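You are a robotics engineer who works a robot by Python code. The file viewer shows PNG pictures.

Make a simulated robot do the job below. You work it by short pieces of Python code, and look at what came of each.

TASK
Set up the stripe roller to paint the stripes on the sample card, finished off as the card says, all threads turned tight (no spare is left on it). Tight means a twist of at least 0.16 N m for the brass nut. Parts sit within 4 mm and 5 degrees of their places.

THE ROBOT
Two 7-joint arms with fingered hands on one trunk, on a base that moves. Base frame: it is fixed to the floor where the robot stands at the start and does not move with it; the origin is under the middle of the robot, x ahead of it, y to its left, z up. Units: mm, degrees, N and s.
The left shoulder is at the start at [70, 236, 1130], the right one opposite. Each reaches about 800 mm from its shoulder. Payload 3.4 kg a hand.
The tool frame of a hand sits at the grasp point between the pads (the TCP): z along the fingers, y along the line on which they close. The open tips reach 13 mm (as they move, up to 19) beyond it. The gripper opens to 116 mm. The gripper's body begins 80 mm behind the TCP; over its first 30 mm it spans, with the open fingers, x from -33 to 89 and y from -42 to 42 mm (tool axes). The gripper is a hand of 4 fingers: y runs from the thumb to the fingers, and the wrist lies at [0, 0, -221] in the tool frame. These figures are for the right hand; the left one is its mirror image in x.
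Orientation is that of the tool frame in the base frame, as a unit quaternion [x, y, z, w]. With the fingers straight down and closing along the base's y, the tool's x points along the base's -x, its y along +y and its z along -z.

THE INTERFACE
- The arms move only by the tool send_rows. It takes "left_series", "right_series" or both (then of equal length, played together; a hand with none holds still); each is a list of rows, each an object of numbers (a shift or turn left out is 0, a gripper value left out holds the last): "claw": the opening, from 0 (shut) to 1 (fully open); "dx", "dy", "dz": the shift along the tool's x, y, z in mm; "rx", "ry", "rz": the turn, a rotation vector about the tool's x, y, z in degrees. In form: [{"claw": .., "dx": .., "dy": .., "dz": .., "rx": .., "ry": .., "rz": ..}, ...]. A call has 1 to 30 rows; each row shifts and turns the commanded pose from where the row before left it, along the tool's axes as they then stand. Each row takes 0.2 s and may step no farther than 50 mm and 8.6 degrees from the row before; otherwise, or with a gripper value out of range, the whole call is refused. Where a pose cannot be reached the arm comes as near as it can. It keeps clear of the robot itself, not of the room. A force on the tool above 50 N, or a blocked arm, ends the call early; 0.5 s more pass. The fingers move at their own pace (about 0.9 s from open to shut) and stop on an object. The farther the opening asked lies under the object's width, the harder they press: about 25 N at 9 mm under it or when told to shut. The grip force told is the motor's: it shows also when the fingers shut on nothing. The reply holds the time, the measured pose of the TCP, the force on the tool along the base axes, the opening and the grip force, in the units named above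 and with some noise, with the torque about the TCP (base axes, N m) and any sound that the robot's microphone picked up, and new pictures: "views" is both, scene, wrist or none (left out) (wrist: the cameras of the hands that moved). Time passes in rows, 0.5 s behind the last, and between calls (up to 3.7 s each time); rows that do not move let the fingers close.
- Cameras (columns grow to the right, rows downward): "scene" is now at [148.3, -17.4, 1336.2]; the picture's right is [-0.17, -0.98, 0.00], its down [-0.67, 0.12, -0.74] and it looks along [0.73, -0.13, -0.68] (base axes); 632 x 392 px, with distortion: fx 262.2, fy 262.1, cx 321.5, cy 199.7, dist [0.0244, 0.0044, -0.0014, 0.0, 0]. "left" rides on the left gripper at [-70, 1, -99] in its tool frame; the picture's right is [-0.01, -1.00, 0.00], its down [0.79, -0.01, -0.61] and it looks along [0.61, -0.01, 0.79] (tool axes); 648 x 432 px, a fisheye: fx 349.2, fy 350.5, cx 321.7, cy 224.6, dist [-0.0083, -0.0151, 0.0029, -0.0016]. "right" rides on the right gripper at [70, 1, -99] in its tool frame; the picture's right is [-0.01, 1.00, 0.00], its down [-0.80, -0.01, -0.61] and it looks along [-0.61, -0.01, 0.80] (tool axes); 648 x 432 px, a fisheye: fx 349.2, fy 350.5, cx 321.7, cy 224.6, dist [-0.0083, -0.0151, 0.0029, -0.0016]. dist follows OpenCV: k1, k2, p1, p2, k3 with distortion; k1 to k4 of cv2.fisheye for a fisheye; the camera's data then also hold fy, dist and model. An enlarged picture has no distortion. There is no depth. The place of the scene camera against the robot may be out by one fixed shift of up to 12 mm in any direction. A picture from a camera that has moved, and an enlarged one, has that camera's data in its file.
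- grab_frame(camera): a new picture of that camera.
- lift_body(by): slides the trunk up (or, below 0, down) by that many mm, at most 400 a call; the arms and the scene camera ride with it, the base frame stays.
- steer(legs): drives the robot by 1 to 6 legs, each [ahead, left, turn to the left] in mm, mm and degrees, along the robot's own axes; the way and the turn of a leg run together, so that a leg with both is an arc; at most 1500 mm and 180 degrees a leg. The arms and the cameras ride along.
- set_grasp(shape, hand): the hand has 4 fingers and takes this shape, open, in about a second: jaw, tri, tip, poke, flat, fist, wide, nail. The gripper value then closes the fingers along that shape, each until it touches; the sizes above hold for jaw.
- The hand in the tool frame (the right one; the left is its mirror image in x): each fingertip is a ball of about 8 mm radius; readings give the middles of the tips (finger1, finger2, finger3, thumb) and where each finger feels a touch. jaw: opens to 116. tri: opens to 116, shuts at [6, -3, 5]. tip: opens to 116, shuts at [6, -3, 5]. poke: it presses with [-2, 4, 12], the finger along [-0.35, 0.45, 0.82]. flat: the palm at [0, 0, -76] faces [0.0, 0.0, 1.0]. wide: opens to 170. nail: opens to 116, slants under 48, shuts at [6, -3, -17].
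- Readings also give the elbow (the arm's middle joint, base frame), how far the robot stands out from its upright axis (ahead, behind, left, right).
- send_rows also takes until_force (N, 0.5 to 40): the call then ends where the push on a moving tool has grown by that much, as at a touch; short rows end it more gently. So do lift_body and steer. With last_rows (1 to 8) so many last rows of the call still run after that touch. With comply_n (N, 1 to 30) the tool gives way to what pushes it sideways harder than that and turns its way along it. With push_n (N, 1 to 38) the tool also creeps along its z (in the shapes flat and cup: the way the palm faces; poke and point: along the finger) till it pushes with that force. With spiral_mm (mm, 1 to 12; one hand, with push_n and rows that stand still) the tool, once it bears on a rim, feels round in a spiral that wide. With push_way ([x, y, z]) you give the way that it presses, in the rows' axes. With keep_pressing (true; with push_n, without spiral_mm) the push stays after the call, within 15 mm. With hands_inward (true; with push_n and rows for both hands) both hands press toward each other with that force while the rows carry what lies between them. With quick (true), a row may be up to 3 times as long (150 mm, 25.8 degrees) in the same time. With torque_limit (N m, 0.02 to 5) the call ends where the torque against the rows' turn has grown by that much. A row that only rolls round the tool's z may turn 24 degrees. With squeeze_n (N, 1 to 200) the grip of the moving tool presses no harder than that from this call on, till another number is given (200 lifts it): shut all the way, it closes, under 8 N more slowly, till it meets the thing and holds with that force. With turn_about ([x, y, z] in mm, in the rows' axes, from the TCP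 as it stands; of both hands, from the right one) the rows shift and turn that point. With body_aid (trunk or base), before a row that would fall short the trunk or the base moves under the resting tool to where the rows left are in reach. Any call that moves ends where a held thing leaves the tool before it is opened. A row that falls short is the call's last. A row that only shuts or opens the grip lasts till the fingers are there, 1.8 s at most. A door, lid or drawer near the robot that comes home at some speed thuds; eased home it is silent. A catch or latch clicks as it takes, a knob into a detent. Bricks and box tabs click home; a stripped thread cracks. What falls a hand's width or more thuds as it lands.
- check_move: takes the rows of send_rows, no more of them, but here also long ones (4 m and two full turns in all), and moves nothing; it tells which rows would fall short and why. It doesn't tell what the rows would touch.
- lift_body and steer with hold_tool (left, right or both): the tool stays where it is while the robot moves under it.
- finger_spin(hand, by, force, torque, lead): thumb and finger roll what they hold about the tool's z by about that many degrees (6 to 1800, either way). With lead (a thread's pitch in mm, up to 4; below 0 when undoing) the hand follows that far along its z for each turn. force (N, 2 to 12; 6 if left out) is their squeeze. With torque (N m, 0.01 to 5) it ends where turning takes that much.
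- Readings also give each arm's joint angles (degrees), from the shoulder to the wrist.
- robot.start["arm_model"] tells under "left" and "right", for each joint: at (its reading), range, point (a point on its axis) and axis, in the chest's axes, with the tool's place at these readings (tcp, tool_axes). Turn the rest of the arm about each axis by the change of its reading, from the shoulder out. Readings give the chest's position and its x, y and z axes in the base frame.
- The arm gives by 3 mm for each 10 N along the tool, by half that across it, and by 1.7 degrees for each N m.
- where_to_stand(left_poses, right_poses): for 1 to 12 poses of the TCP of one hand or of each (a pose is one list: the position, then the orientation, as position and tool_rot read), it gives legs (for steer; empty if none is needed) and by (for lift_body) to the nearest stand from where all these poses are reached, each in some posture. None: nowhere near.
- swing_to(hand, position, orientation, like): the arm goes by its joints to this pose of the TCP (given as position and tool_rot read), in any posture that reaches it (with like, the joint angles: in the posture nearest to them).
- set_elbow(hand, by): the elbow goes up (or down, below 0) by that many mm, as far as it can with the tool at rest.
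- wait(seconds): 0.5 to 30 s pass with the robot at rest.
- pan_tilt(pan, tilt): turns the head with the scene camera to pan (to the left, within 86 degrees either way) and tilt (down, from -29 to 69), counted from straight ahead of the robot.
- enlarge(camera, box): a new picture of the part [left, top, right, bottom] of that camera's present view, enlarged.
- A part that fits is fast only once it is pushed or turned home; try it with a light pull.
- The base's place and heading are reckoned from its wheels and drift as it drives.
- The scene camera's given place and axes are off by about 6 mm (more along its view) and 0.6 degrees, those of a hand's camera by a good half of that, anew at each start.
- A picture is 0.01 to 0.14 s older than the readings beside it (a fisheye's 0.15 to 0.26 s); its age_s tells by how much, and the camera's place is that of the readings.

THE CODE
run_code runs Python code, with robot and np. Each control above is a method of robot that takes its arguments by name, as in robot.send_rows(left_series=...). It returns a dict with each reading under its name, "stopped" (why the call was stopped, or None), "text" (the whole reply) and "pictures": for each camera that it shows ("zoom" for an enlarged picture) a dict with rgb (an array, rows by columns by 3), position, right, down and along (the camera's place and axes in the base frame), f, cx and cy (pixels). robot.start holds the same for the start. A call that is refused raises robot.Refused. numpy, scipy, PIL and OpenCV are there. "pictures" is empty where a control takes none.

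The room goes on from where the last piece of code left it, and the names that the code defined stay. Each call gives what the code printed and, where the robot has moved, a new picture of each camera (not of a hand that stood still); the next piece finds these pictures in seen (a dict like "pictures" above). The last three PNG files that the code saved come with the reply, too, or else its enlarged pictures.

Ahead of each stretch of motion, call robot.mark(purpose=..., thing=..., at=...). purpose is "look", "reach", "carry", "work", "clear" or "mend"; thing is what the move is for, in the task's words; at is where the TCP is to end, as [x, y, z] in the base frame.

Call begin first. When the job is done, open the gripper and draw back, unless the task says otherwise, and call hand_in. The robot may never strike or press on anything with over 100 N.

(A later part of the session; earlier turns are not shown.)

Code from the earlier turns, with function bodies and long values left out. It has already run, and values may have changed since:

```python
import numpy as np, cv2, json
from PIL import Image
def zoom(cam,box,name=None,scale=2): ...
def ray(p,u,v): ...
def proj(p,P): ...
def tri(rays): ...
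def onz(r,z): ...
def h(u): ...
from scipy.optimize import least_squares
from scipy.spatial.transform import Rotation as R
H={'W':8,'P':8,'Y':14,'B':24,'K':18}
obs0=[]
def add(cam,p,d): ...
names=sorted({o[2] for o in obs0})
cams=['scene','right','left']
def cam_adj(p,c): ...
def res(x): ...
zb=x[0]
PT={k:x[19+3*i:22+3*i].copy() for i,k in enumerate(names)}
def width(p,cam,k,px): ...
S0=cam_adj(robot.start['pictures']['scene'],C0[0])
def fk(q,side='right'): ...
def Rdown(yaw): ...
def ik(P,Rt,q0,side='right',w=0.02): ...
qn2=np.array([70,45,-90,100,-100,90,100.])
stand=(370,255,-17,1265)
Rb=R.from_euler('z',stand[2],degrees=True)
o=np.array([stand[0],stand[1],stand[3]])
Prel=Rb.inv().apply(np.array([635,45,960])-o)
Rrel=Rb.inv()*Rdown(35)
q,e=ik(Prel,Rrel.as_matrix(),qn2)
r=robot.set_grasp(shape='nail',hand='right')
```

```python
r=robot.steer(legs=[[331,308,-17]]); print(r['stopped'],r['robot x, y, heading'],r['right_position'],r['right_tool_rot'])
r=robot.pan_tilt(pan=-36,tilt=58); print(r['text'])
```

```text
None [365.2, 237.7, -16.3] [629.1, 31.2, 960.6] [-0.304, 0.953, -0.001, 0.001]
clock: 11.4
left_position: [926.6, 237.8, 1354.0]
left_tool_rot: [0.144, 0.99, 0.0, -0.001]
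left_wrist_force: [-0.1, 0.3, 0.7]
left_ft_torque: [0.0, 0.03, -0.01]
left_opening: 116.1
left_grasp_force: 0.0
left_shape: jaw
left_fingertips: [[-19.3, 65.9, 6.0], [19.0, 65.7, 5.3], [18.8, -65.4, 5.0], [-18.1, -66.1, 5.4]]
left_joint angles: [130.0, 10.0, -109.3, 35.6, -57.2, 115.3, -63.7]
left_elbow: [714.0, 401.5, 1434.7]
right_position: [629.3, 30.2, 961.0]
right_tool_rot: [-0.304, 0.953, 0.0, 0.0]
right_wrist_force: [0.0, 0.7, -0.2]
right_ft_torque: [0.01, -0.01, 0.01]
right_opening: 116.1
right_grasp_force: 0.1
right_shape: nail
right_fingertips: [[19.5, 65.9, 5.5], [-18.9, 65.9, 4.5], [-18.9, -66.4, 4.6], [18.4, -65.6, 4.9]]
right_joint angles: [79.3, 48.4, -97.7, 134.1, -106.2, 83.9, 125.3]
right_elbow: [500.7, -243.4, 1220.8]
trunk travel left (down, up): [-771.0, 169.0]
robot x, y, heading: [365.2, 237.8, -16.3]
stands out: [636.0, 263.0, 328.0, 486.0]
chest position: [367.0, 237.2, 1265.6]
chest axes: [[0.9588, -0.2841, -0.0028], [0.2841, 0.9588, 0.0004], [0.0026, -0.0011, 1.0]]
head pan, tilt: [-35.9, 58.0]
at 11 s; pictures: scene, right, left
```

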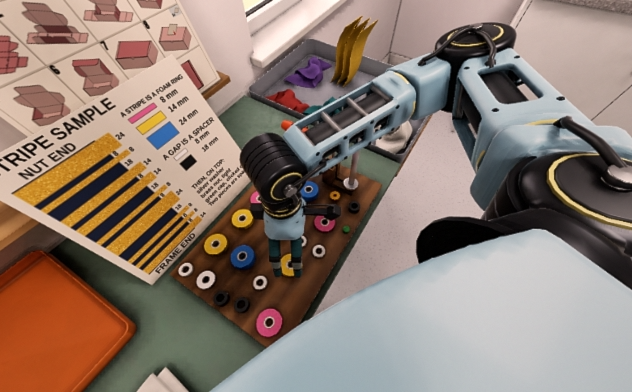

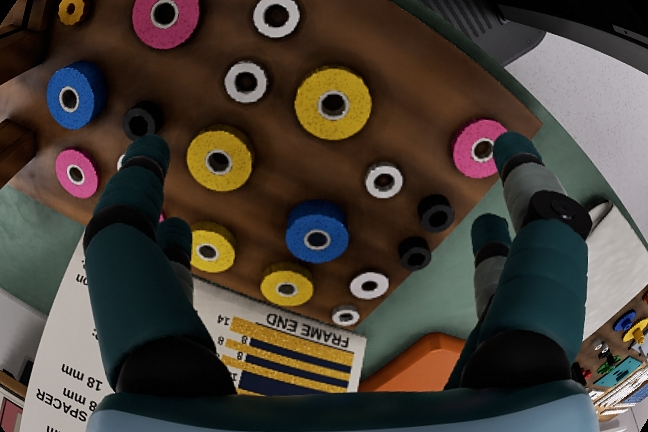

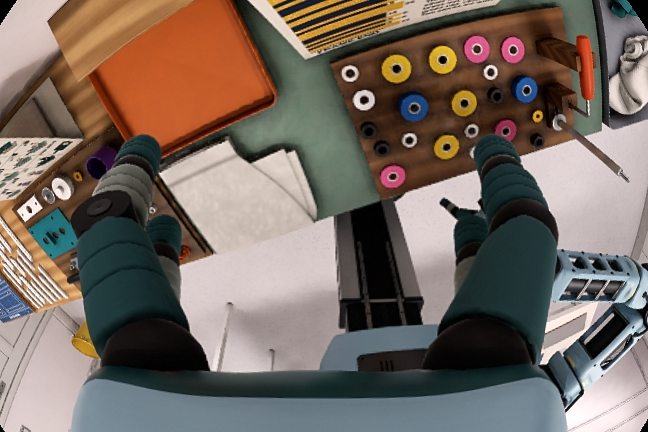

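```python
from scipy import ndimage as ndi
def projN(p,P):
    q=np.asarray(P,float)-p['position']; X=q@p['right'];Y=q@p['down'];Z=q@p['along']
    if p.get('model')=='fisheye':
        r_=np.hypot(X,Y); th=np.arctan2(r_,Z); k=p['dist']; td=th*(1+k[0]*th**2+k[1]*th**4+k[2]*th**6+k[3]*th**8); s=td/np.maximum(r_,1e-9)
        return np.stack([p['cx']+p['f']*X*s,p['cy']+p['fy']*Y*s],-1)
    if p.get('model')=='radial':
        x=X/Z;y=Y/Z;r2=x*x+y*y;k=p['dist'];s=1+k[0]*r2+k[1]*r2*r2
        return np.stack([p['cx']+p['f']*(x*s+2*k[2]*x*y),p['cy']+p['fy']*(y*s+k[2]*(r2+2*y*y))],-1)
    return np.stack([p['cx']+p['f']*X/Z,p['cy']+p['f']*Y/Z],-1)
def frame(cam): return robot.grab_frame(camera=cam)['pictures'][cam]
def zoom_at(cam,raw,P,rad,name=None,scale=2):
    pts=np.array(P,float)+np.array([[a,b,0] for a in(-rad,rad) for b in(-rad,rad)])*0.85
    uv=projN(raw,pts); Hh,W=raw['rgb'].shape[:2]
    l,t=uv.min(0); r_,b=uv.max(0)
    l=np.clip(l,0,W-12);t=np.clip(t,0,Hh-12);r_=np.clip(r_,l+12,W);b=np.clip(b,t+12,Hh)
    return zoom(cam,[l,t,r_,b],name,scale)
def rectify(p,P,rad,res=0.1):
    g=np.arange(-rad,rad+1e-6,res); X,Y=np.meshgrid(g,g)
    pts=np.stack([P[0]+X,P[1]+Y,np.full_like(X,P[2])],-1); uv=projN(p,pts).astype(np.float32)
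    return cv2.remap(p['rgb'],uv[...,0],uv[...,1],cv2.INTER_CUBIC,borderMode=cv2.BORDER_REPLICATE),g
RAD={'Y':[8.7,11.4,28],'P':[8.7,11.4,28],'B':[8.7,11.4,28],'W':[8.8,15.6],'K':[8.8,15.6],'washer':[8.8,21],'nut':[4,13.8],'flange':[20.8]}
def kind(k): return k[0] if len(k)==2 else k
def fit_circle(p,P,radii,search=12,res=0.1):
    rad=max(radii)+search+2
    im,g=rectify(p,P,rad,res); f=np.sqrt(im.astype(np.float32))
    f=cv2.GaussianBlur(f,(0,0),2.0); gx=cv2.Sobel(f,cv2.CV_32F,1,0)/8; gy=cv2.Sobel(f,cv2.CV_32F,0,1)/8
    th=np.linspace(0,2*np.pi,90,endpoint=False); c,s=np.cos(th),np.sin(th)
    def score(cx,cy,sc):
        tot=0
        for r_ in radii:
            u=((cx[:,None]+r_*sc*c+rad)/res).astype(np.float32); v=((cy[:,None]+r_*sc*s+rad)/res).astype(np.float32)
            a=cv2.remap(gx,u,v,cv2.INTER_LINEAR); b=cv2.remap(gy,u,v,cv2.INTER_LINEAR)
            d=np.linalg.norm(a*c[:,None]+b*s[:,None],axis=-1)
            tot=tot+np.sqrt(d).mean(1)
        return tot/len(radii)
    best=(0,0,0,1)
    gg=np.arange(-search,search+.01,0.3); CX,CY=[a.ravel() for a in np.meshgrid(gg,gg)]
    for sc in (0.97,0.985,1,1.015,1.03):
        v=score(CX,CY,sc); i=v.argmax()
        if v[i]>best[0]: best=(v[i],CX[i],CY[i],sc)
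    gg=np.arange(-.4,.41,0.05); CX,CY=[a.ravel() for a in np.meshgrid(gg+best[1],gg+best[2])]; s0=best[3]
    for sc in s0+np.arange(-.012,.0121,.003):
        v=score(CX,CY,sc); i=v.argmax()
        if v[i]>best[0]: best=(v[i],CX[i],CY[i],sc)
    out=im.copy()
    for r_ in radii: cv2.circle(out,(int((best[1]+rad)/res),int((best[2]+rad)/res)),int(r_*best[3]/res),(0,255,0),2)
    return np.array([P[0]+best[1],P[1]+best[2],P[2]]),best[3],best[0],cv2.resize(out[::-1],(220,220),interpolation=cv2.INTER_AREA)
def sheet(ims,name,n=6):
    while len(ims)%n: ims=ims+[np.zeros_like(ims[0])]
    Image.fromarray(np.vstack([np.hstack(ims[i:i+n]) for i in range(0,len(ims),n)])).save(name)
M={}
for cam,ks,nm in [('right',['Yd','Wc','Wd','Yc','Ba','Wb','Kb','Ka','washer','Wa','Ya','Bb','Pc','Pd','nut'],'c1.png'),('left',['Yd','Wc','Yc','Ba','Wb','Kb','Ka','washer','Wa','Ya','Yb','Pb','Bb','Pc','Pa','We','Kc','nut'],'c2.png')]:
    raw=frame(cam); ims=[]
    for k in ks:
        z=zoom_at(cam,raw,PT[k],max(RAD[kind(k)])+15)
        c,sc,v,im=fit_circle(z,PT[k],RAD[kind(k)],search=14); ims.append(im); M[cam,k]=(z,c)
        print(cam,k,c.round(1),(c-PT[k]).round(1),round(sc,3),round(float(v),2))
    sheet(ims,nm)
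```

```text
right Yd [633.3  45.5 812.4] [-8.2 -5.9  0. ] 0.997 1.26
right Wc [655.9 -17.9 806.4] [-7.4 -6.3  0. ] 1.015 1.08
right Wd [601.5 -25.9 806.3] [-7.6 -6.7  0. ] 1.015 1.13
right Yc [723.5  -4.2 812.3] [-8. -6.  0.] 1.0 1.14
right Ba [737.9 103.  822.3] [-8.3 -5.9  0. ] 0.994 0.95
right Wb [664.5 121.5 806.3] [-8.2 -5.8  0. ] 1.012 1.04
right Kb [660.  181.7 816.3] [-9.3 -6.   0. ] 1.003 0.73
right Ka [707.4 199.6 816.3] [-9.2 -6.   0. ] 1.0 0.79
right washer [772.5 195.3 803.3] [-10.2  -5.    0. ] 0.994 1.26
right Wa [828.3 205.7 806.3] [-8.8 -5.8  0. ] 1.009 1.0
right Ya [818.9 119.7 812.3] [-8.8 -6.   0. ] 0.988 0.95
right Bb [ 734.2 -150.   822.4] [-6.6 -7.1  0. ] 1.003 0.96
right Pc [ 819.7 -132.3  806.3] [-6.4 -6.4  0. ] 1.0 0.95
right Pd [ 638.9 -100.9  806.3] [-7.8 -7.   0. ] 1.006 1.21
right nut [ 665.4 -185.1  812.4] [-6.8 -8.2  0. ] 1.036 0.72
left Yd [645.6  46.6 812.4] [ 4.1 -4.7  0. ] 0.988 1.05
left Wc [668.  -16.  806.4] [ 4.8 -4.4  0. ] 1.006 1.02
left Yc [735.1  -2.5 812.3] [ 3.6 -4.3  0. ] 0.988 1.1
left Ba [749.6 103.9 822.3] [ 3.4 -5.   0. ] 0.991 1.04
left Wb [676.3 122.1 806.3] [ 3.6 -5.2  0. ] 1.006 1.02
left Kb [672.  182.4 816.3] [ 2.8 -5.3  0. ] 1.024 0.76
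left Ka [719.4 200.5 816.3] [ 2.8 -5.1  0. ] 1.024 0.73
left washer [781.6 194.4 803.3] [-1.1 -5.9  0. ] 0.991 1.31
left Wa [840.3 207.4 806.3] [ 3.2 -4.1  0. ] 1.009 1.09
left Ya [830.9 121.1 812.3] [ 3.2 -4.6  0. ] 0.991 1.19
left Yb [831.6  29.4 812.4] [ 2.8 -4.3  0. ] 0.988 1.19
left Pb [840.9 -46.8 806.4] [ 3.6 -3.3  0. ] 0.988 1.15
left Bb [ 745.5 -145.9  822.4] [ 4.7 -3.   0. ] 0.988 1.07
left Pc [ 830.4 -128.6  806.3] [ 4.3 -2.7  0. ] 0.988 1.12
left Pa [599.8 171.4 806.4] [ 3.3 -5.8  0. ] 0.991 1.06
left We [789.8 -71.  806.3] [ 4.6 -3.4  0. ] 1.003 1.02
left Kc [739.4 -76.6 816.3] [ 4.5 -3.9  0. ] 1.003 0.77
left nut [ 678.  -179.3  812.4] [ 5.8 -2.4  0. ] 1.039 0.83
at 11 s; pictures: c1.png, c2.png
```

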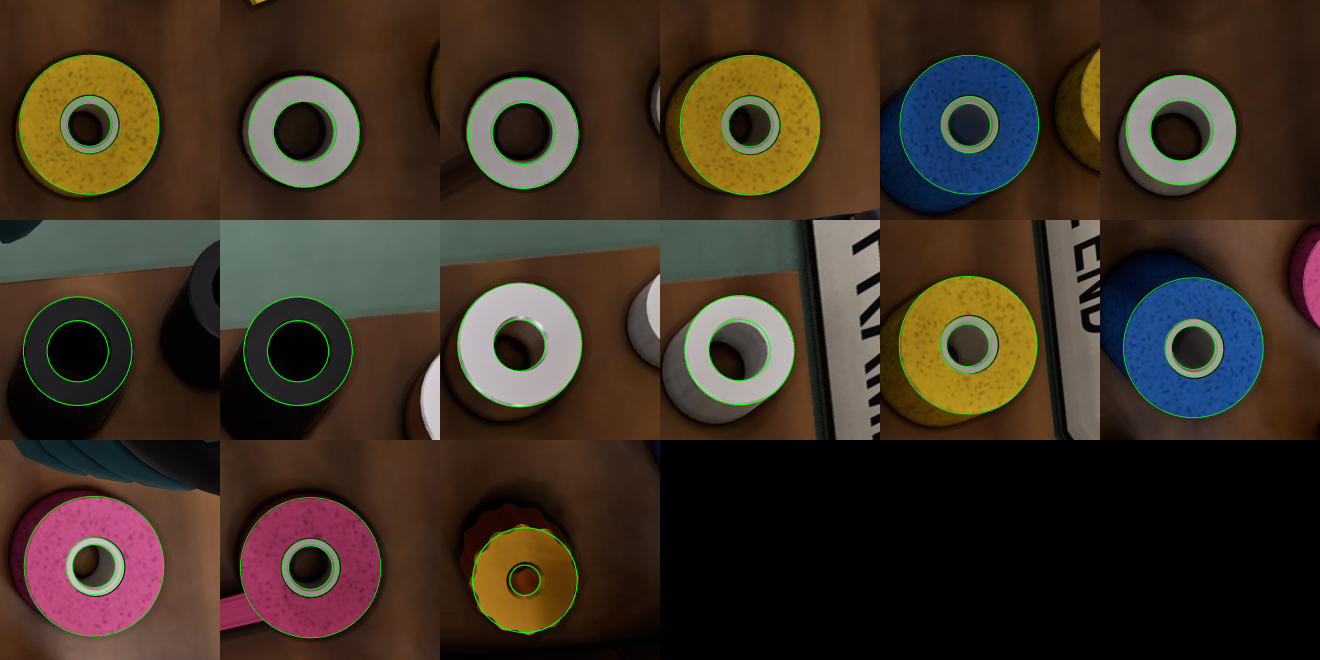

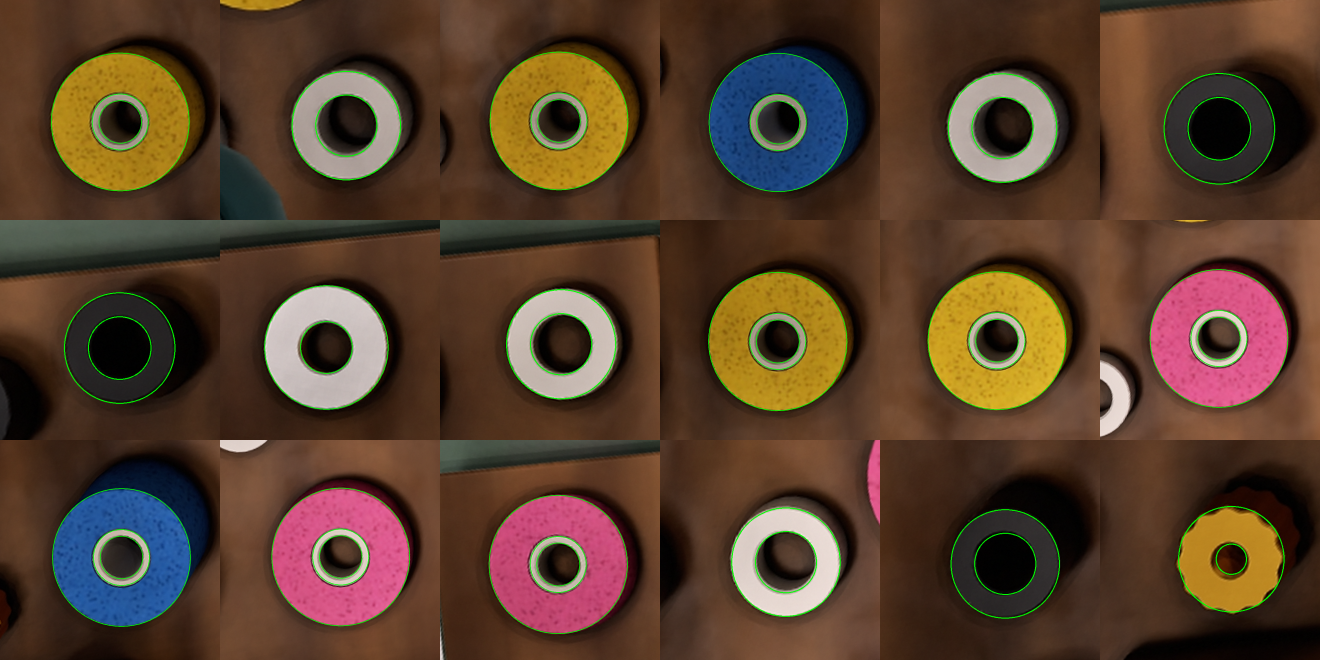

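```python
PT0={k:v.copy() for k,v in PT.items()}
# observations: (view id, camera, picture, name, unit ray in camera axes)
def camray(p,P):
    q=np.array(P)-p['position']; c=np.array([q@p['right'],q@p['down'],q@p['along']]); return c/np.linalg.norm(c)
def pose_of(p): return np.array(p['position'],float),R.from_matrix(np.stack([p['right'],p['down'],p['along']],1)).as_matrix()
OBS=[]
for cam,p,k,u,v in obs0:
    o_,d_=ray(p,u,v); OBS.append(dict(view='0'+cam,cam=cam,pose=pose_of(p),k=k,d=camray(p,o_+100*d_),old=True,s=0.0006))
for (cam,k),(z,c) in M.items():
    OBS.append(dict(view='1'+cam,cam=cam,pose=pose_of(z),k=k,d=camray(z,c),old=False,s=0.0004 if k!='nut' else 0.002))
HE={c:np.zeros(6) for c in cams}
def BA(verbose=True):
    global PT,zb,HE
    views=sorted({o['view'] for o in OBS}); nv=len(views)
    vi=np.array([views.index(o['view']) for o in OBS]); ci=np.array([cams.index(o['cam']) for o in OBS]); ki=np.array([names.index(o['k']) for o in OBS])
    Tp=np.array([o['pose'][0] for o in OBS]); Rp=np.array([o['pose'][1] for o in OBS]); D=np.array([o['d'] for o in OBS]); old=np.array([o['old'] for o in OBS]); sg=np.array([o['s'] for o in OBS])
    def unpack(x): return x[0],x[1:19].reshape(3,6),x[19:22],x[22:22+6*nv].reshape(nv,6),x[22+6*nv:].reshape(-1,3)
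    def f(x):
        z0,C,od,V,P=unpack(x); Q=P[ki].copy()
        Q[old]=R.from_euler('z',od[2],degrees=True).apply(Q[old]-[700,0,0])+[700+od[0],od[1],0]
        c=np.einsum('nji,nj->ni',Rp,Q-Tp)-C[ci,:3]-V[vi,:3]
        c=R.from_rotvec(np.radians(C[ci,3:]+V[vi,3:])).inv().apply(c); c/=np.linalg.norm(c,axis=1)[:,None]
        r=[((c-D)/sg[:,None]).ravel(),C[0]/[7,7,7,.5,.5,.5],(C[1:]/[2.5,2.5,2.5,.35,.35,.35]).ravel(),od/[8,8,1],(V/[.4,.4,.4,.08,.08,.08]).ravel()]
        e=[]
        for i,k in enumerate(names):
            if len(k)==2: e.append((P[i,2]-z0-H[k[0]])/0.15)
            if k=='corner': e.append((P[i,2]-z0)/0.5)
        return np.concatenate(r+[e])
    x0=np.r_[zb,np.concatenate([HE[c] for c in cams]),np.zeros(3+6*nv),np.concatenate([PT[k] for k in names])]
    s=least_squares(f,x0,loss='soft_l1',f_scale=2); z0,C,od,V,P=unpack(s.x)
    cov=np.linalg.inv(s.jac.T@s.jac); sd=np.sqrt(np.diag(cov))
    zb=z0; HE={c:C[i].copy() for i,c in enumerate(cams)}; PT={k:P[i].copy() for i,k in enumerate(names)}
    if verbose:
        print('cost',round(s.cost,1),'zb',round(zb,2),round(sd[0],2),'odo',od.round(2)); print(C.round(2)); print('sd right',sd[7:13].round(2))
        for i,v in enumerate(views): print(v,V[i].round(2))
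        print({k:PT[k].round(1).tolist() for k in names})
BA()
def fix(p,cam='right'):
    q=dict(p); T,Rm=pose_of(p); c=HE[cam]; q['position']=T+Rm@c[:3]; Rn=Rm@R.from_rotvec(np.radians(c[3:])).as_matrix()
    q['right'],q['down'],q['along']=Rn.T; return q
RO={'Y':28,'P':28,'B':28,'W':16,'K':16,'washer':21,'nut':15,'cap':9}
left_on=[k for k in names if kind(k) in RO]
def clear_of(xy,skip):
    d=[(np.linalg.norm(PT[k][:2]-xy)-RO[kind(k)],k) for k in left_on if k!=skip]; return min(d)
for yaw in range(-30,91,10):
    Rm=Rdown(yaw); out=[]
    for t in [(0,41,0),(0,-41,0),(-25,66,0),(-25,-66,0)]:
        d,k=clear_of((PT['Yd']+Rm.apply(t))[:2],'Yd'); out.append((round(d),k))
    print(yaw,out)
```

```text
cost 27.7 zb 798.61 2.48 odo [ 2.33  3.8  -0.19]
[[-1.05  9.55 -1.45  0.03  0.36  0.28]
 [-3.71  0.82  2.44 -0.49  0.15  0.12]
 [ 0.79  4.44  0.19 -0.07  0.05  0.1 ]]
sd right [1.5  1.63 1.92 0.09 0.15 0.17]
0left [ 0.02 -0.06  0.01  0.01 -0.01 -0.07]
0right [ 0.01  0.   -0.05 -0.05  0.03  0.05]
0scene [-0.    0.03 -0.    0.    0.01  0.01]
1left [-0.    0.15 -0.01 -0.01  0.02  0.08]
1right [-0.08  0.02  0.1   0.02 -0.02 -0.04]
{'Ba': [742.9, 102.7, 822.6], 'Bb': [738.1, -149.1, 822.6], 'Ka': [712.7, 199.7, 816.6], 'Kb': [665.2, 181.5, 816.6], 'Kc': [732.3, -78.8, 816.6], 'Kd': [605.8, -185.9, 816.6], 'Pa': [592.7, 170.6, 806.7], 'Pb': [834.5, -49.2, 806.6], 'Pc': [823.7, -131.7, 806.6], 'Pd': [643.7, -100.4, 806.6], 'Wa': [834.4, 206.4, 806.6], 'Wb': [669.5, 121.1, 806.6], 'Wc': [660.7, -17.9, 806.6], 'Wd': [606.5, -25.9, 806.6], 'We': [782.7, -73.5, 806.5], 'Ya': [824.6, 119.8, 812.6], 'Yb': [825.3, 27.6, 812.7], 'Yc': [728.2, -4.4, 812.6], 'Yd': [638.2, 45.0, 812.6], 'cap': [585.5, -116.6, 814.6], 'corner': [584.6, -308.0, 799.4], 'flange': [652.8, -238.0, 825.9], 'nut':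 [669.7, -183.4, 812.7], 'shoulder': [653.3, -237.5, 1049.4], 'tip': [652.3, -237.5, 1077.7], 'washer': [776.2, 193.6, 806.2]}
-30 [(26, 'Wb'), (21, 'Wd'), (23, 'Wb'), (4, 'Wd')]
-20 [(25, 'Wb'), (21, 'Wd'), (11, 'Wb'), (7, 'Wc')]
-10 [(27, 'Wb'), (21, 'Wc'), (0, 'Wb'), (-5, 'Wc')]
0 [(31, 'Wb'), (15, 'Wc'), (-4, 'Wb'), (-12, 'Wc')]
10 [(36, 'Wb'), (11, 'Wc'), (3, 'Wb'), (-2, 'Wc')]
20 [(43, 'Wb'), (10, 'Wc'), (15, 'Wb'), (9, 'Wc')]
30 [(50, 'Wb'), (12, 'Wc'), (27, 'Wb'), (8, 'Yc')]
40 [(57, 'Wb'), (16, 'Wc'), (35, 'Pa'), (4, 'Yc')]
50 [(64, 'Wb'), (22, 'Wc'), (37, 'Pa'), (7, 'Yc')]
60 [(71, 'Wb'), (28, 'Wc'), (43, 'Pa'), (15, 'Yc')]
70 [(69, 'Wd'), (34, 'Yc'), (52, 'Pa'), (26, 'Yc')]
80 [(62, 'Wd'), (37, 'Yc'), (63, 'Pa'), (29, 'Ba')]
90 [(55, 'Wd'), (42, 'Yc'), (75, 'Pa'), (23, 'Ba')]
at 11 s; pictures: none, as the robot has not moved
```

```python
last=r
def cur(): return np.array(last['right_position'],float),R.from_quat(last['right_tool_rot'])
def yaw_of(Rc):
    v=Rc.apply([0,1,0]); return np.degrees(np.arctan2(-v[0],v[1]))
def show(r,full=False):
    P,Rc=np.array(r['right_position']),R.from_quat(r['right_tool_rot'])
    print('t',r['clock'],'stop',r['stopped'],'P',P,'yaw',round(yaw_of(Rc),1),'z',Rc.apply([0,0,1]).round(3)[:2],'F',r['right_wrist_force'],'T',r['right_ft_torque'],'open',r['right_opening'],'grip',r['right_grasp_force'])
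    print('   tips',r['right_fingertips'],'q',r['right_joint angles'],'chest',r['chest position'])
    known={'stopped','text','pictures','clock','trunk travel left (down, up)','robot x, y, heading','stands out','chest position','chest axes','head pan, tilt','right_position','right_tool_rot','right_wrist_force','right_ft_torque','right_opening','right_grasp_force','right_shape','right_fingertips','right_joint angles','right_elbow'}
    ex={k:v for k,v in r.items() if k not in known and not k.startswith('left_')}
    if ex: print('   ',ex)
    lines=[l for l in r['text'].split('\n') if not any(l.startswith(k+':') for k in r.keys())]
    if lines: print('   TEXT',lines)
def send(rows,quiet=False,**kw):
    global last
    last=robot.send_rows(right_series=rows,**kw)
    if not quiet: show(last)
    return last
def mkrows(wps,yaw=None,claw=None,vmax=38,acc=13,rnd=3,claw_at=0,turn_span=(0,1),v0=0):
    P0,R0_=cur(); pts=np.array([P0]+[np.array(w,float) for w in wps])
    for _ in range(rnd if len(pts)>2 else 0):
        new=[pts[0]]
        for i in range(1,len(pts)-1):
            a,b,c=pts[i-1],pts[i],pts[i+1]; la,lc=np.linalg.norm(a-b),np.linalg.norm(c-b)
            new+=[b+(a-b)*min(0.25,25/max(la,1e-6)),b+(c-b)*min(0.25,25/max(lc,1e-6))]
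        pts=np.array(new+[pts[-1]])
    s=np.r_[0,np.cumsum(np.linalg.norm(np.diff(pts,axis=0),axis=1))]; Lg=s[-1]
    R1=R0_ if yaw is None else Rdown(yaw); rv=(R0_.inv()*R1).as_rotvec(); ang=np.degrees(np.linalg.norm(rv))
    n=1
    while True:
        w=np.array([min(vmax,acc*(i+0.6),acc*(n-i-0.4)) for i in range(n)]); u=np.r_[0,np.cumsum(w)/w.sum()]
        tt=np.clip((np.arange(n+1)/n-turn_span[0])/(turn_span[1]-turn_span[0]),0,1); ur=0.5*tt+0.5*(0.5-0.5*np.cos(np.pi*tt))
        if w.sum()>=Lg and np.diff(ur).max()*ang<=8.2: break
        n+=1
    rows=[];Pp,Rp=P0,R0_
    for i in range(1,n+1):
        Pn=np.array([np.interp(u[i]*Lg,s,pts[:,j]) for j in range(3)]); Rn=R0_*R.from_rotvec(rv*ur[i])
        d=Rp.inv().apply(Pn-Pp); w_=np.degrees((Rp.inv()*Rn).as_rotvec())
        row=dict(zip(['dx','dy','dz','rx','ry','rz'],[float(round(v,3)) for v in np.r_[d,w_]]))
        if claw is not None and i-1>=claw_at*n: row['claw']=float(claw)
        rows.append(row);Pp,Rp=Pn,Rn
    return rows
def observe(ks,view,name='c1.png',search=5):
    raw=frame('right'); ims=[]; Hh,W=raw['rgb'].shape[:2]; out={}
    for k in ks:
        uv=projN(fix(raw),PT[k])
        if not(15<uv[0]<W-15 and 15<uv[1]<Hh-50): continue
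        z=zoom_at('right',fix(raw),PT[k],max(RAD[kind(k)])+8); zf=fix(z)
        c,sc,v,im=fit_circle(zf,PT[k],RAD[kind(k)],search=search); ims.append(im)
        print(k,c.round(1),(c-PT[k]).round(1)[:2],round(sc,3),round(float(v),2))
        out[k]=dict(view=view,cam='right',pose=pose_of(z),k=k,d=camray(zf,c),old=False,s=0.0005)
    if ims: sheet(ims,name)
    return out
robot.mark(purpose='reach',thing='yellow foam ring',at=[638,45,812])
tgt=PT['Yd']-Rdown(70).apply([6,0,0]); tgt[2]=865
rows=mkrows([tgt],yaw=70,claw=68/116); print(len(rows),tgt)
send(rows)
o2=observe(['Yd','Wc','Wd','Yc','Ba','Wb','Kb','Ka','washer','Wa','Ya','Pa'],'2right')
```

```text
6 [640.2869081   50.66168518 865.        ]
t 13.0 stop None P [640.3  53.  865. ] yaw 69.8 z [-0.004 -0.005] F [-1.8, 0.2, -0.1] T [0.02, 0.04, 0.0] open 68.4 grip 0.0
   tips [[18.6, 41.1, 2.2], [-19.3, 41.0, 1.6], [-18.3, -41.3, 1.1], [18.7, -41.1, 0.5]] q [71.8, 38.7, -107.6, 121.5, -118.3, 74.2, 92.8] chest [367.2, 237.4, 1265.6]
    {"right joints allow a turn about the tool's z of": [120.0, -280.0]}
Yd [638.8  42.6 812.6] [ 0.6 -2.5] 0.976 1.22
Wc [662.6 -18.5 806.6] [ 2.  -0.6] 0.988 1.12
Yc [728.3  -3.5 812.6] [0.1 0.9] 0.976 1.11
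Ba [739.5 101.8 822.6] [-3.4 -0.9] 0.973 0.38
Wb [667.4 118.2 806.6] [-2.  -2.9] 0.994 1.04
Kb [661.8 177.  816.6] [-3.4 -4.5] 0.997 0.78
Ka [707.9 196.2 816.6] [-4.9 -3.4] 1.0 0.8
washer [770.8 192.7 806.2] [-5.4 -0.9] 0.982 1.0
Wa [831.6 210.6 806.6] [-2.9  4.2] 0.985 0.18
Ya [821.7 118.9 812.6] [-3.  -0.9] 0.97 0.13
Pa [587.7 175.1 806.7] [-5.   4.5] 1.024 0.32
at 13 s; pictures: scene, right, c1.png
```

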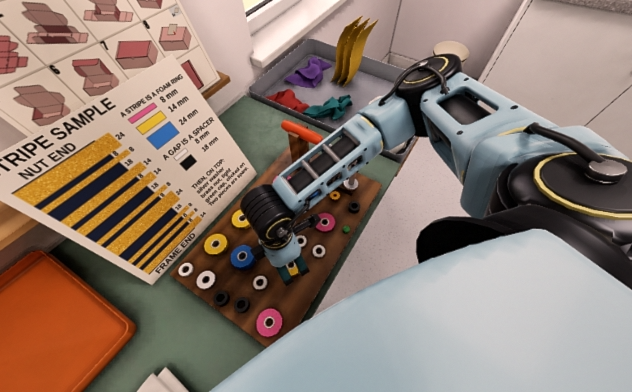

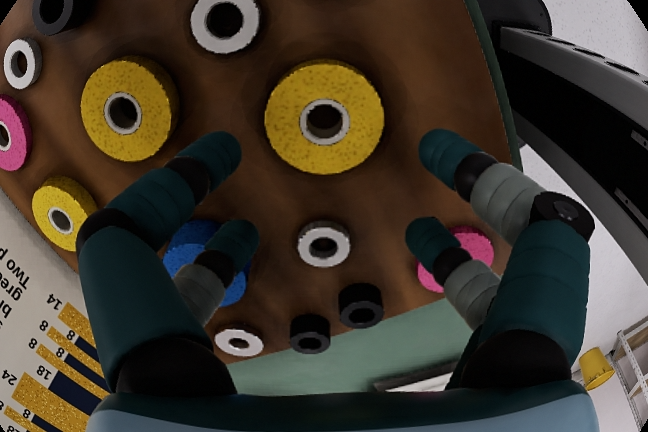

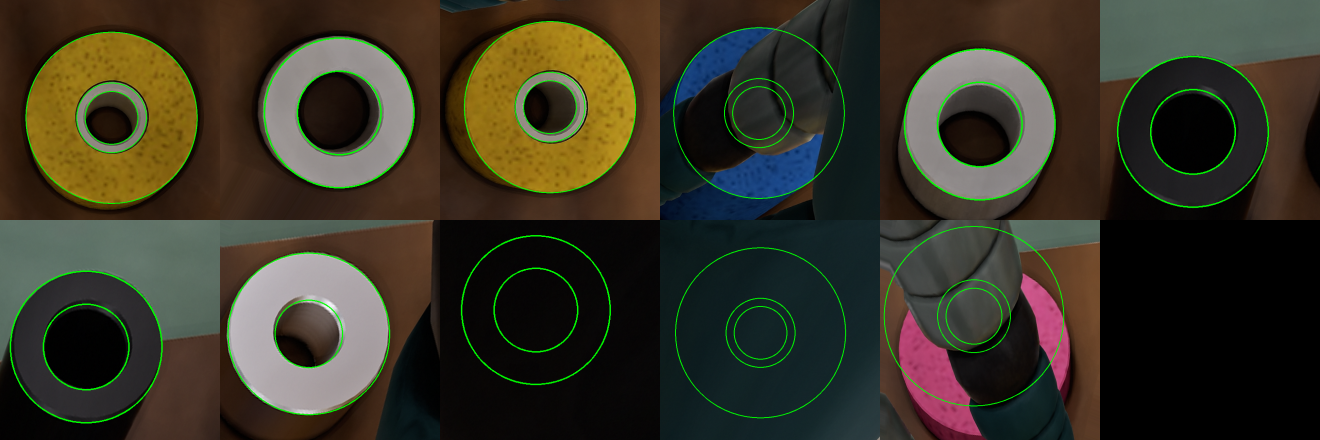

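```python
g=robot.grab_frame(camera='right'); print(g.keys()); print(g['text'])
for k in ['Yd','Wc','Yc','Wb','Kb','Ka']: OBS.append(o2[k])
BA()
p=zoom('right',[400,110,520,290],'c2.png',1.3)
p=zoom('scene',[260,235,330,295],'c3.png',1.6)
```

```text
dict_keys(['stopped', 'text', 'taken', 'pictures'])
taken
cost 79.2 zb 794.66 2.36 odo [ 3.7   4.78 -0.33]
[[-2.31  9.93 -1.14  0.01  0.37  0.28]
 [-4.01  1.29  3.99 -0.44  0.1   0.22]
 [-0.92  2.01 -1.6  -0.09  0.03  0.01]]
sd right [1.02 1.48 1.82 0.08 0.15 0.17]
0left [ 0.12 -0.21  0.14  0.01 -0.03 -0.02]
0right [ 0.09 -0.01 -0.1  -0.05  0.09 -0.01]
0scene [-0.01  0.03 -0.    0.    0.01  0.01]
1left [-0.14  0.26 -0.18 -0.01  0.03  0.02]
1right [-0.57 -0.59  1.2   0.06  0.09 -0.25]
2right [ 0.31  0.68 -0.61 -0.03 -0.41  1.14]
{'Ba': [745.1, 103.6, 818.7], 'Bb': [741.0, -149.7, 818.7], 'Ka': [714.4, 201.1, 812.7], 'Kb': [666.8, 182.8, 812.7], 'Kc': [734.9, -79.0, 812.6], 'Kd': [607.9, -187.0, 812.7], 'Pa': [593.8, 171.7, 802.7], 'Pb': [837.6, -48.9, 802.7], 'Pc': [826.9, -132.0, 802.6], 'Pd': [645.8, -100.9, 802.7], 'Wa': [836.8, 208.1, 802.6], 'Wb': [671.1, 122.0, 802.7], 'Wc': [662.8, -17.9, 802.6], 'Wd': [608.1, -26.0, 802.6], 'We': [785.6, -73.5, 802.6], 'Ya': [827.2, 121.0, 808.6], 'Yb': [828.2, 28.3, 808.7], 'Yc': [730.4, -4.1, 808.6], 'Yd': [640.0, 45.3, 808.7], 'cap': [587.2, -117.4, 810.7], 'corner': [586.8, -310.0, 795.3], 'flange': [655.3, -239.4, 822.0], 'nut': [672.2, -184.4, 808.8], 'shoulder': [655.8, -238.9, 1047.0], 'tip': [655.3, -239.0, 1075.3], 'washer': [778.3, 195.1, 802.1]}
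at 13 s; pictures: c2.png, c3.png
```

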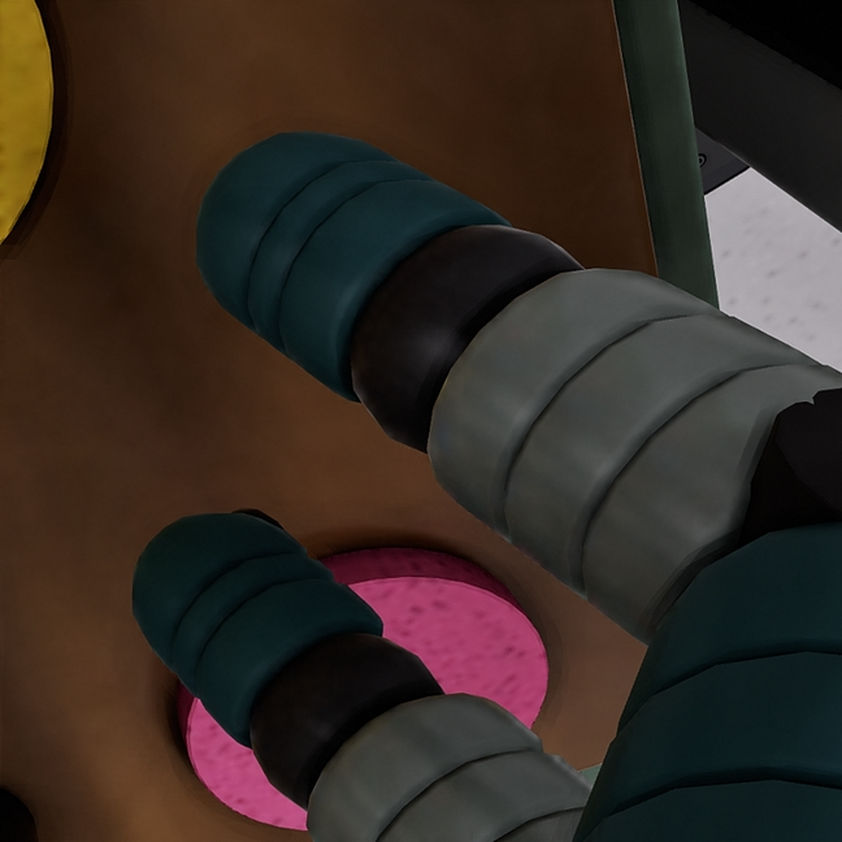

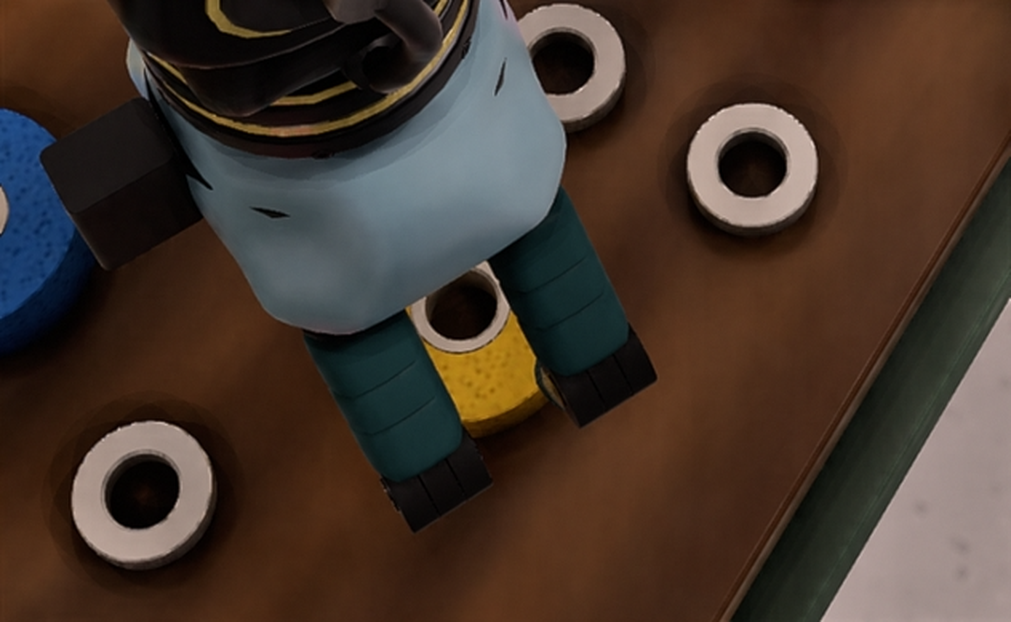

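```python
OBS=[o for o in OBS if o['view']!='2right']
print(o2['Yd']['pose'])
raw=frame('right'); print(pose_of(raw),raw['age_s'])
o2b=observe(['Yd','Wc','Yc','Wb','Kb','Ka'],'2right',search=6)
for k in o2b: print(k,o2[k]['d'].round(4),o2b[k]['d'].round(4))
OBS+=list(o2b.values()); BA()
```

```text
(array([616.7, -12.3, 964.2]), array([[-0.93516163,  0.28481995,  0.21059516],
       [ 0.35420315,  0.74588361,  0.56409021],
       [ 0.00358467,  0.60210898, -0.79840586]]))
(array([616.7, -12.3, 964.2]), array([[-0.93516163,  0.28481995,  0.21059516],
       [ 0.35420315,  0.74588361,  0.56409021],
       [ 0.00358467,  0.60210898, -0.79840586]])) 0.237
Yd [640.   44.6 808.7] [-0.  -0.7] 0.994 1.23
Wc [664.1 -17.7 802.6] [1.2 0.2] 1.006 1.11
Yc [731.   -2.5 808.6] [0.6 1.5] 0.994 1.11
Wb [669.2 121.5 802.7] [-1.9 -0.5] 1.015 1.03
Kb [663.7 181.6 812.7] [-3.1 -1.2] 1.015 0.79
Ka [710.6 201.  812.7] [-3.9 -0.1] 1.018 0.81
Yd [ 0.0087 -0.2874  0.9578] [ 0.0087 -0.2872  0.9578]
Wc [-0.263  -0.5458  0.7955] [-0.263  -0.5456  0.7957]
Yc [-0.5334 -0.2964  0.7923] [-0.5334 -0.2965  0.7922]
Wb [0.0068 0.0687 0.9976] [0.0068 0.0688 0.9976]
Kb [0.1139 0.2575 0.9595] [0.1138 0.2576 0.9595]
Ka [-0.0324  0.334   0.942 ] [-0.0323  0.334   0.942 ]
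cost 79.4 zb 794.64 2.36 odo [ 3.69  4.76 -0.33]
[[-2.36  9.92 -1.12  0.01  0.37  0.28]
 [-3.97  1.32  4.02 -0.43  0.1   0.22]
 [-0.94  2.   -1.6  -0.09  0.03  0.01]]
sd right [1.02 1.49 1.82 0.08 0.15 0.17]
0left [ 0.12 -0.21  0.14  0.01 -0.03 -0.02]
0right [ 0.1  -0.02 -0.1  -0.05  0.09 -0.01]
0scene [-0.01  0.03 -0.    0.    0.01  0.01]
1left [-0.14  0.27 -0.18 -0.01  0.03  0.02]
1right [-0.58 -0.58  1.22  0.06  0.09 -0.25]
2right [ 0.32  0.68 -0.61 -0.03 -0.43  1.13]
{'Ba': [745.1, 103.7, 818.7], 'Bb': [741.0, -149.7, 818.7], 'Ka': [714.4, 201.2, 812.7], 'Kb': [666.8, 182.9, 812.7], 'Kc': [734.9, -78.9, 812.6], 'Kd': [607.9, -187.0, 812.6], 'Pa': [593.8, 171.7, 802.7], 'Pb': [837.6, -48.9, 802.6], 'Pc': [826.9, -131.9, 802.6], 'Pd': [645.8, -100.9, 802.7], 'Wa': [836.8, 208.1, 802.6], 'Wb': [671.1, 122.0, 802.7], 'Wc': [662.8, -17.8, 802.6], 'Wd': [608.2, -25.9, 802.6], 'We': [785.6, -73.5, 802.6], 'Ya': [827.2, 121.0, 808.6], 'Yb': [828.2, 28.3, 808.7], 'Yc': [730.4, -4.0, 808.6], 'Yd': [640.0, 45.4, 808.6], 'cap': [587.3, -117.4, 810.7], 'corner': [586.8, -310.0, 795.3], 'flange': [655.3, -239.3, 822.0], 'nut': [672.2, -184.3, 808.8], 'shoulder': [655.8, -238.9, 1047.0], 'tip': [655.4, -239.0, 1075.2], 'washer': [778.3, 195.2, 802.1]}
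at 13 s; pictures: c1.png
```

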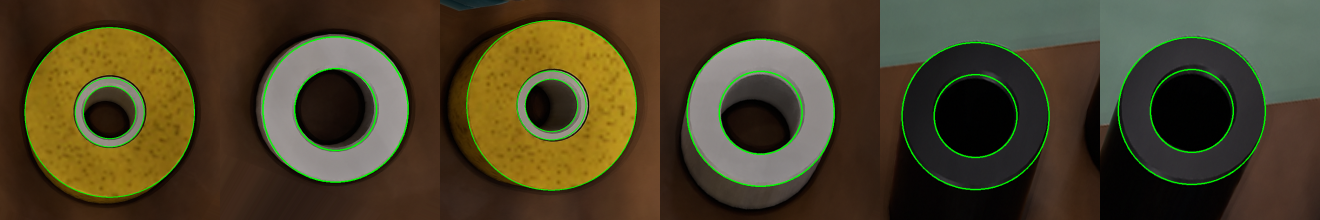

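```python
def rest(s=0.5,quiet=False):
    global last
    last=robot.wait(seconds=s)
    if not quiet: show(last)
    return last
OBS=[o for o in OBS if o['view']!='2right']
rest(0.6)
o2b=observe(['Yd','Wc','Yc','Wb','Kb','Ka'],'2right',search=6)
OBS+=list(o2b.values()); BA()
```

```text
t 13.6 stop None P [640.4  52.9 865.1] yaw 69.8 z [-0.003 -0.002] F [0.4, 0.2, -0.5] T [0.01, -0.01, 0.0] open 67.8 grip 0.1
   tips [[19.7, 41.6, 0.8], [-18.8, 41.4, 1.3], [-18.6, -41.9, 1.3], [18.3, -42.2, 0.6]] q [71.8, 38.8, -107.6, 121.5, -118.3, 74.2, 92.8] chest [367.2, 237.3, 1265.6]
    {'right_mean force': [0.02, -0.08, -0.22]}
Yd [639.3  44.9 808.6] [-0.7 -0.5] 1.012 1.2
Wc [662.  -19.1 802.6] [-0.9 -1.3] 1.021 1.03
Yc [730.4  -5.8 808.6] [-0.  -1.8] 1.009 1.09
Wb [671.3 121.9 802.7] [ 0.2 -0.1] 1.03 1.03
Kb [667.6 183.3 812.7] [0.9 0.4] 1.03 0.78
Ka [715.9 201.5 812.7] [1.5 0.3] 1.033 0.8
cost 32.5 zb 797.67 2.31 odo [ 2.22  3.9  -0.15]
[[-0.47  8.63 -0.2   0.01  0.36  0.28]
 [-5.23  1.87  3.7  -0.46  0.18  0.1 ]
 [ 0.96  2.49 -0.79 -0.07  0.06  0.13]]
sd right [0.88 1.44 1.75 0.08 0.14 0.17]
0left [ 0.1  -0.06  0.07 -0.02  0.01 -0.07]
0right [ 0.09  0.03 -0.03 -0.05  0.04  0.06]
0scene [-0.    0.02 -0.    0.    0.01  0.01]
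1left [-0.07  0.12 -0.09  0.02 -0.    0.08]
1right [-0.31 -0.28  0.1   0.05 -0.08  0.02]
2right [ 0.11  0.3   0.   -0.01  0.04 -0.08]
{'Ba': [745.1, 101.9, 821.7], 'Bb': [740.2, -150.1, 821.7], 'Ka': [715.0, 199.0, 815.7], 'Kb': [667.5, 180.9, 815.7], 'Kc': [734.3, -79.7, 815.6], 'Kd': [607.7, -186.9, 815.7], 'Pa': [594.9, 170.0, 805.7], 'Pb': [836.6, -50.2, 805.7], 'Pc': [825.7, -132.7, 805.7], 'Pd': [645.7, -101.3, 805.7], 'Wa': [836.7, 205.6, 805.7], 'Wb': [671.5, 120.4, 805.7], 'Wc': [662.8, -18.8, 805.7], 'Wd': [608.5, -26.7, 805.6], 'We': [784.8, -74.5, 805.6], 'Ya': [826.9, 118.9, 811.6], 'Yb': [827.5, 26.7, 811.7], 'Yc': [730.2, -5.3, 811.7], 'Yd': [640.2, 44.3, 811.7], 'cap': [587.4, -117.6, 813.6], 'corner': [586.3, -309.2, 798.5], 'flange': [654.7, -239.1, 825.0], 'nut': [671.6, -184.5, 811.8], 'shoulder': [655.2, -238.7, 1048.7], 'tip': [654.6, -238.8, 1076.9], 'washer': [778.4, 192.8, 805.2]}
at 14 s; pictures: scene, c1.png
```

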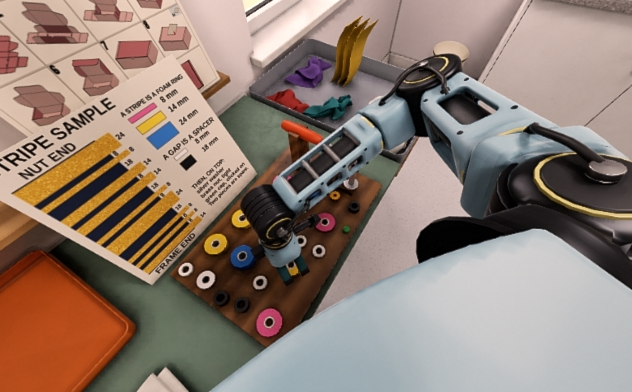

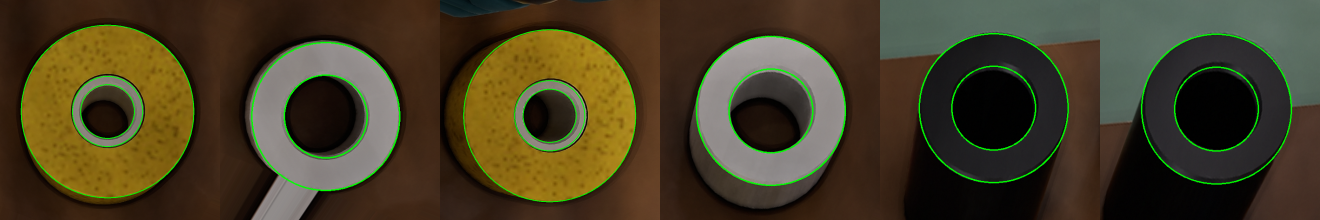

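```python
rows=mkrows([[PT['Yd'][0],PT['Yd'][1],832]],yaw=70,claw=53/116); rows+=[{},{}]
send(rows)
o3=observe(['Yd','Wc','Yc','Wb','Kb','Ka'],'3right',search=5)
p=zoom('right',[190,90,470,300],'c2.png',1.6); pz=p
```

```text
t 14.9 stop None P [641.4  45.3 830.9] yaw 70.2 z [0.004 0.001] F [-0.6, -0.6, -0.1] T [-0.01, -0.02, 0.0] open 52.9 grip 0.0
   tips [[19.3, 33.6, -9.9], [-19.5, 33.4, -10.1], [-18.8, -32.0, -11.1], [19.0, -32.1, -9.8]] q [69.4, 38.7, -110.8, 117.6, -122.0, 69.3, 91.2] chest [367.2, 237.3, 1265.1]
    {'right_mean force': [0.19, -0.28, -0.6], "right joints allow a turn about the tool's z of": [120.0, -280.0]}
Yd [640.3  44.9 811.7] [0.  0.6] 0.994 1.07
Wc [662.7 -18.1 805.7] [-0.   0.7] 1.006 1.08
Yc [730.   -4.6 811.7] [-0.2  0.7] 0.994 0.94
Wb [671.5 120.9 805.7] [-0.   0.5] 1.015 1.01
Kb [667.6 181.1 815.7] [0.1 0.2] 1.015 0.77
at 15 s; pictures: scene, right, c1.png, c2.png
```

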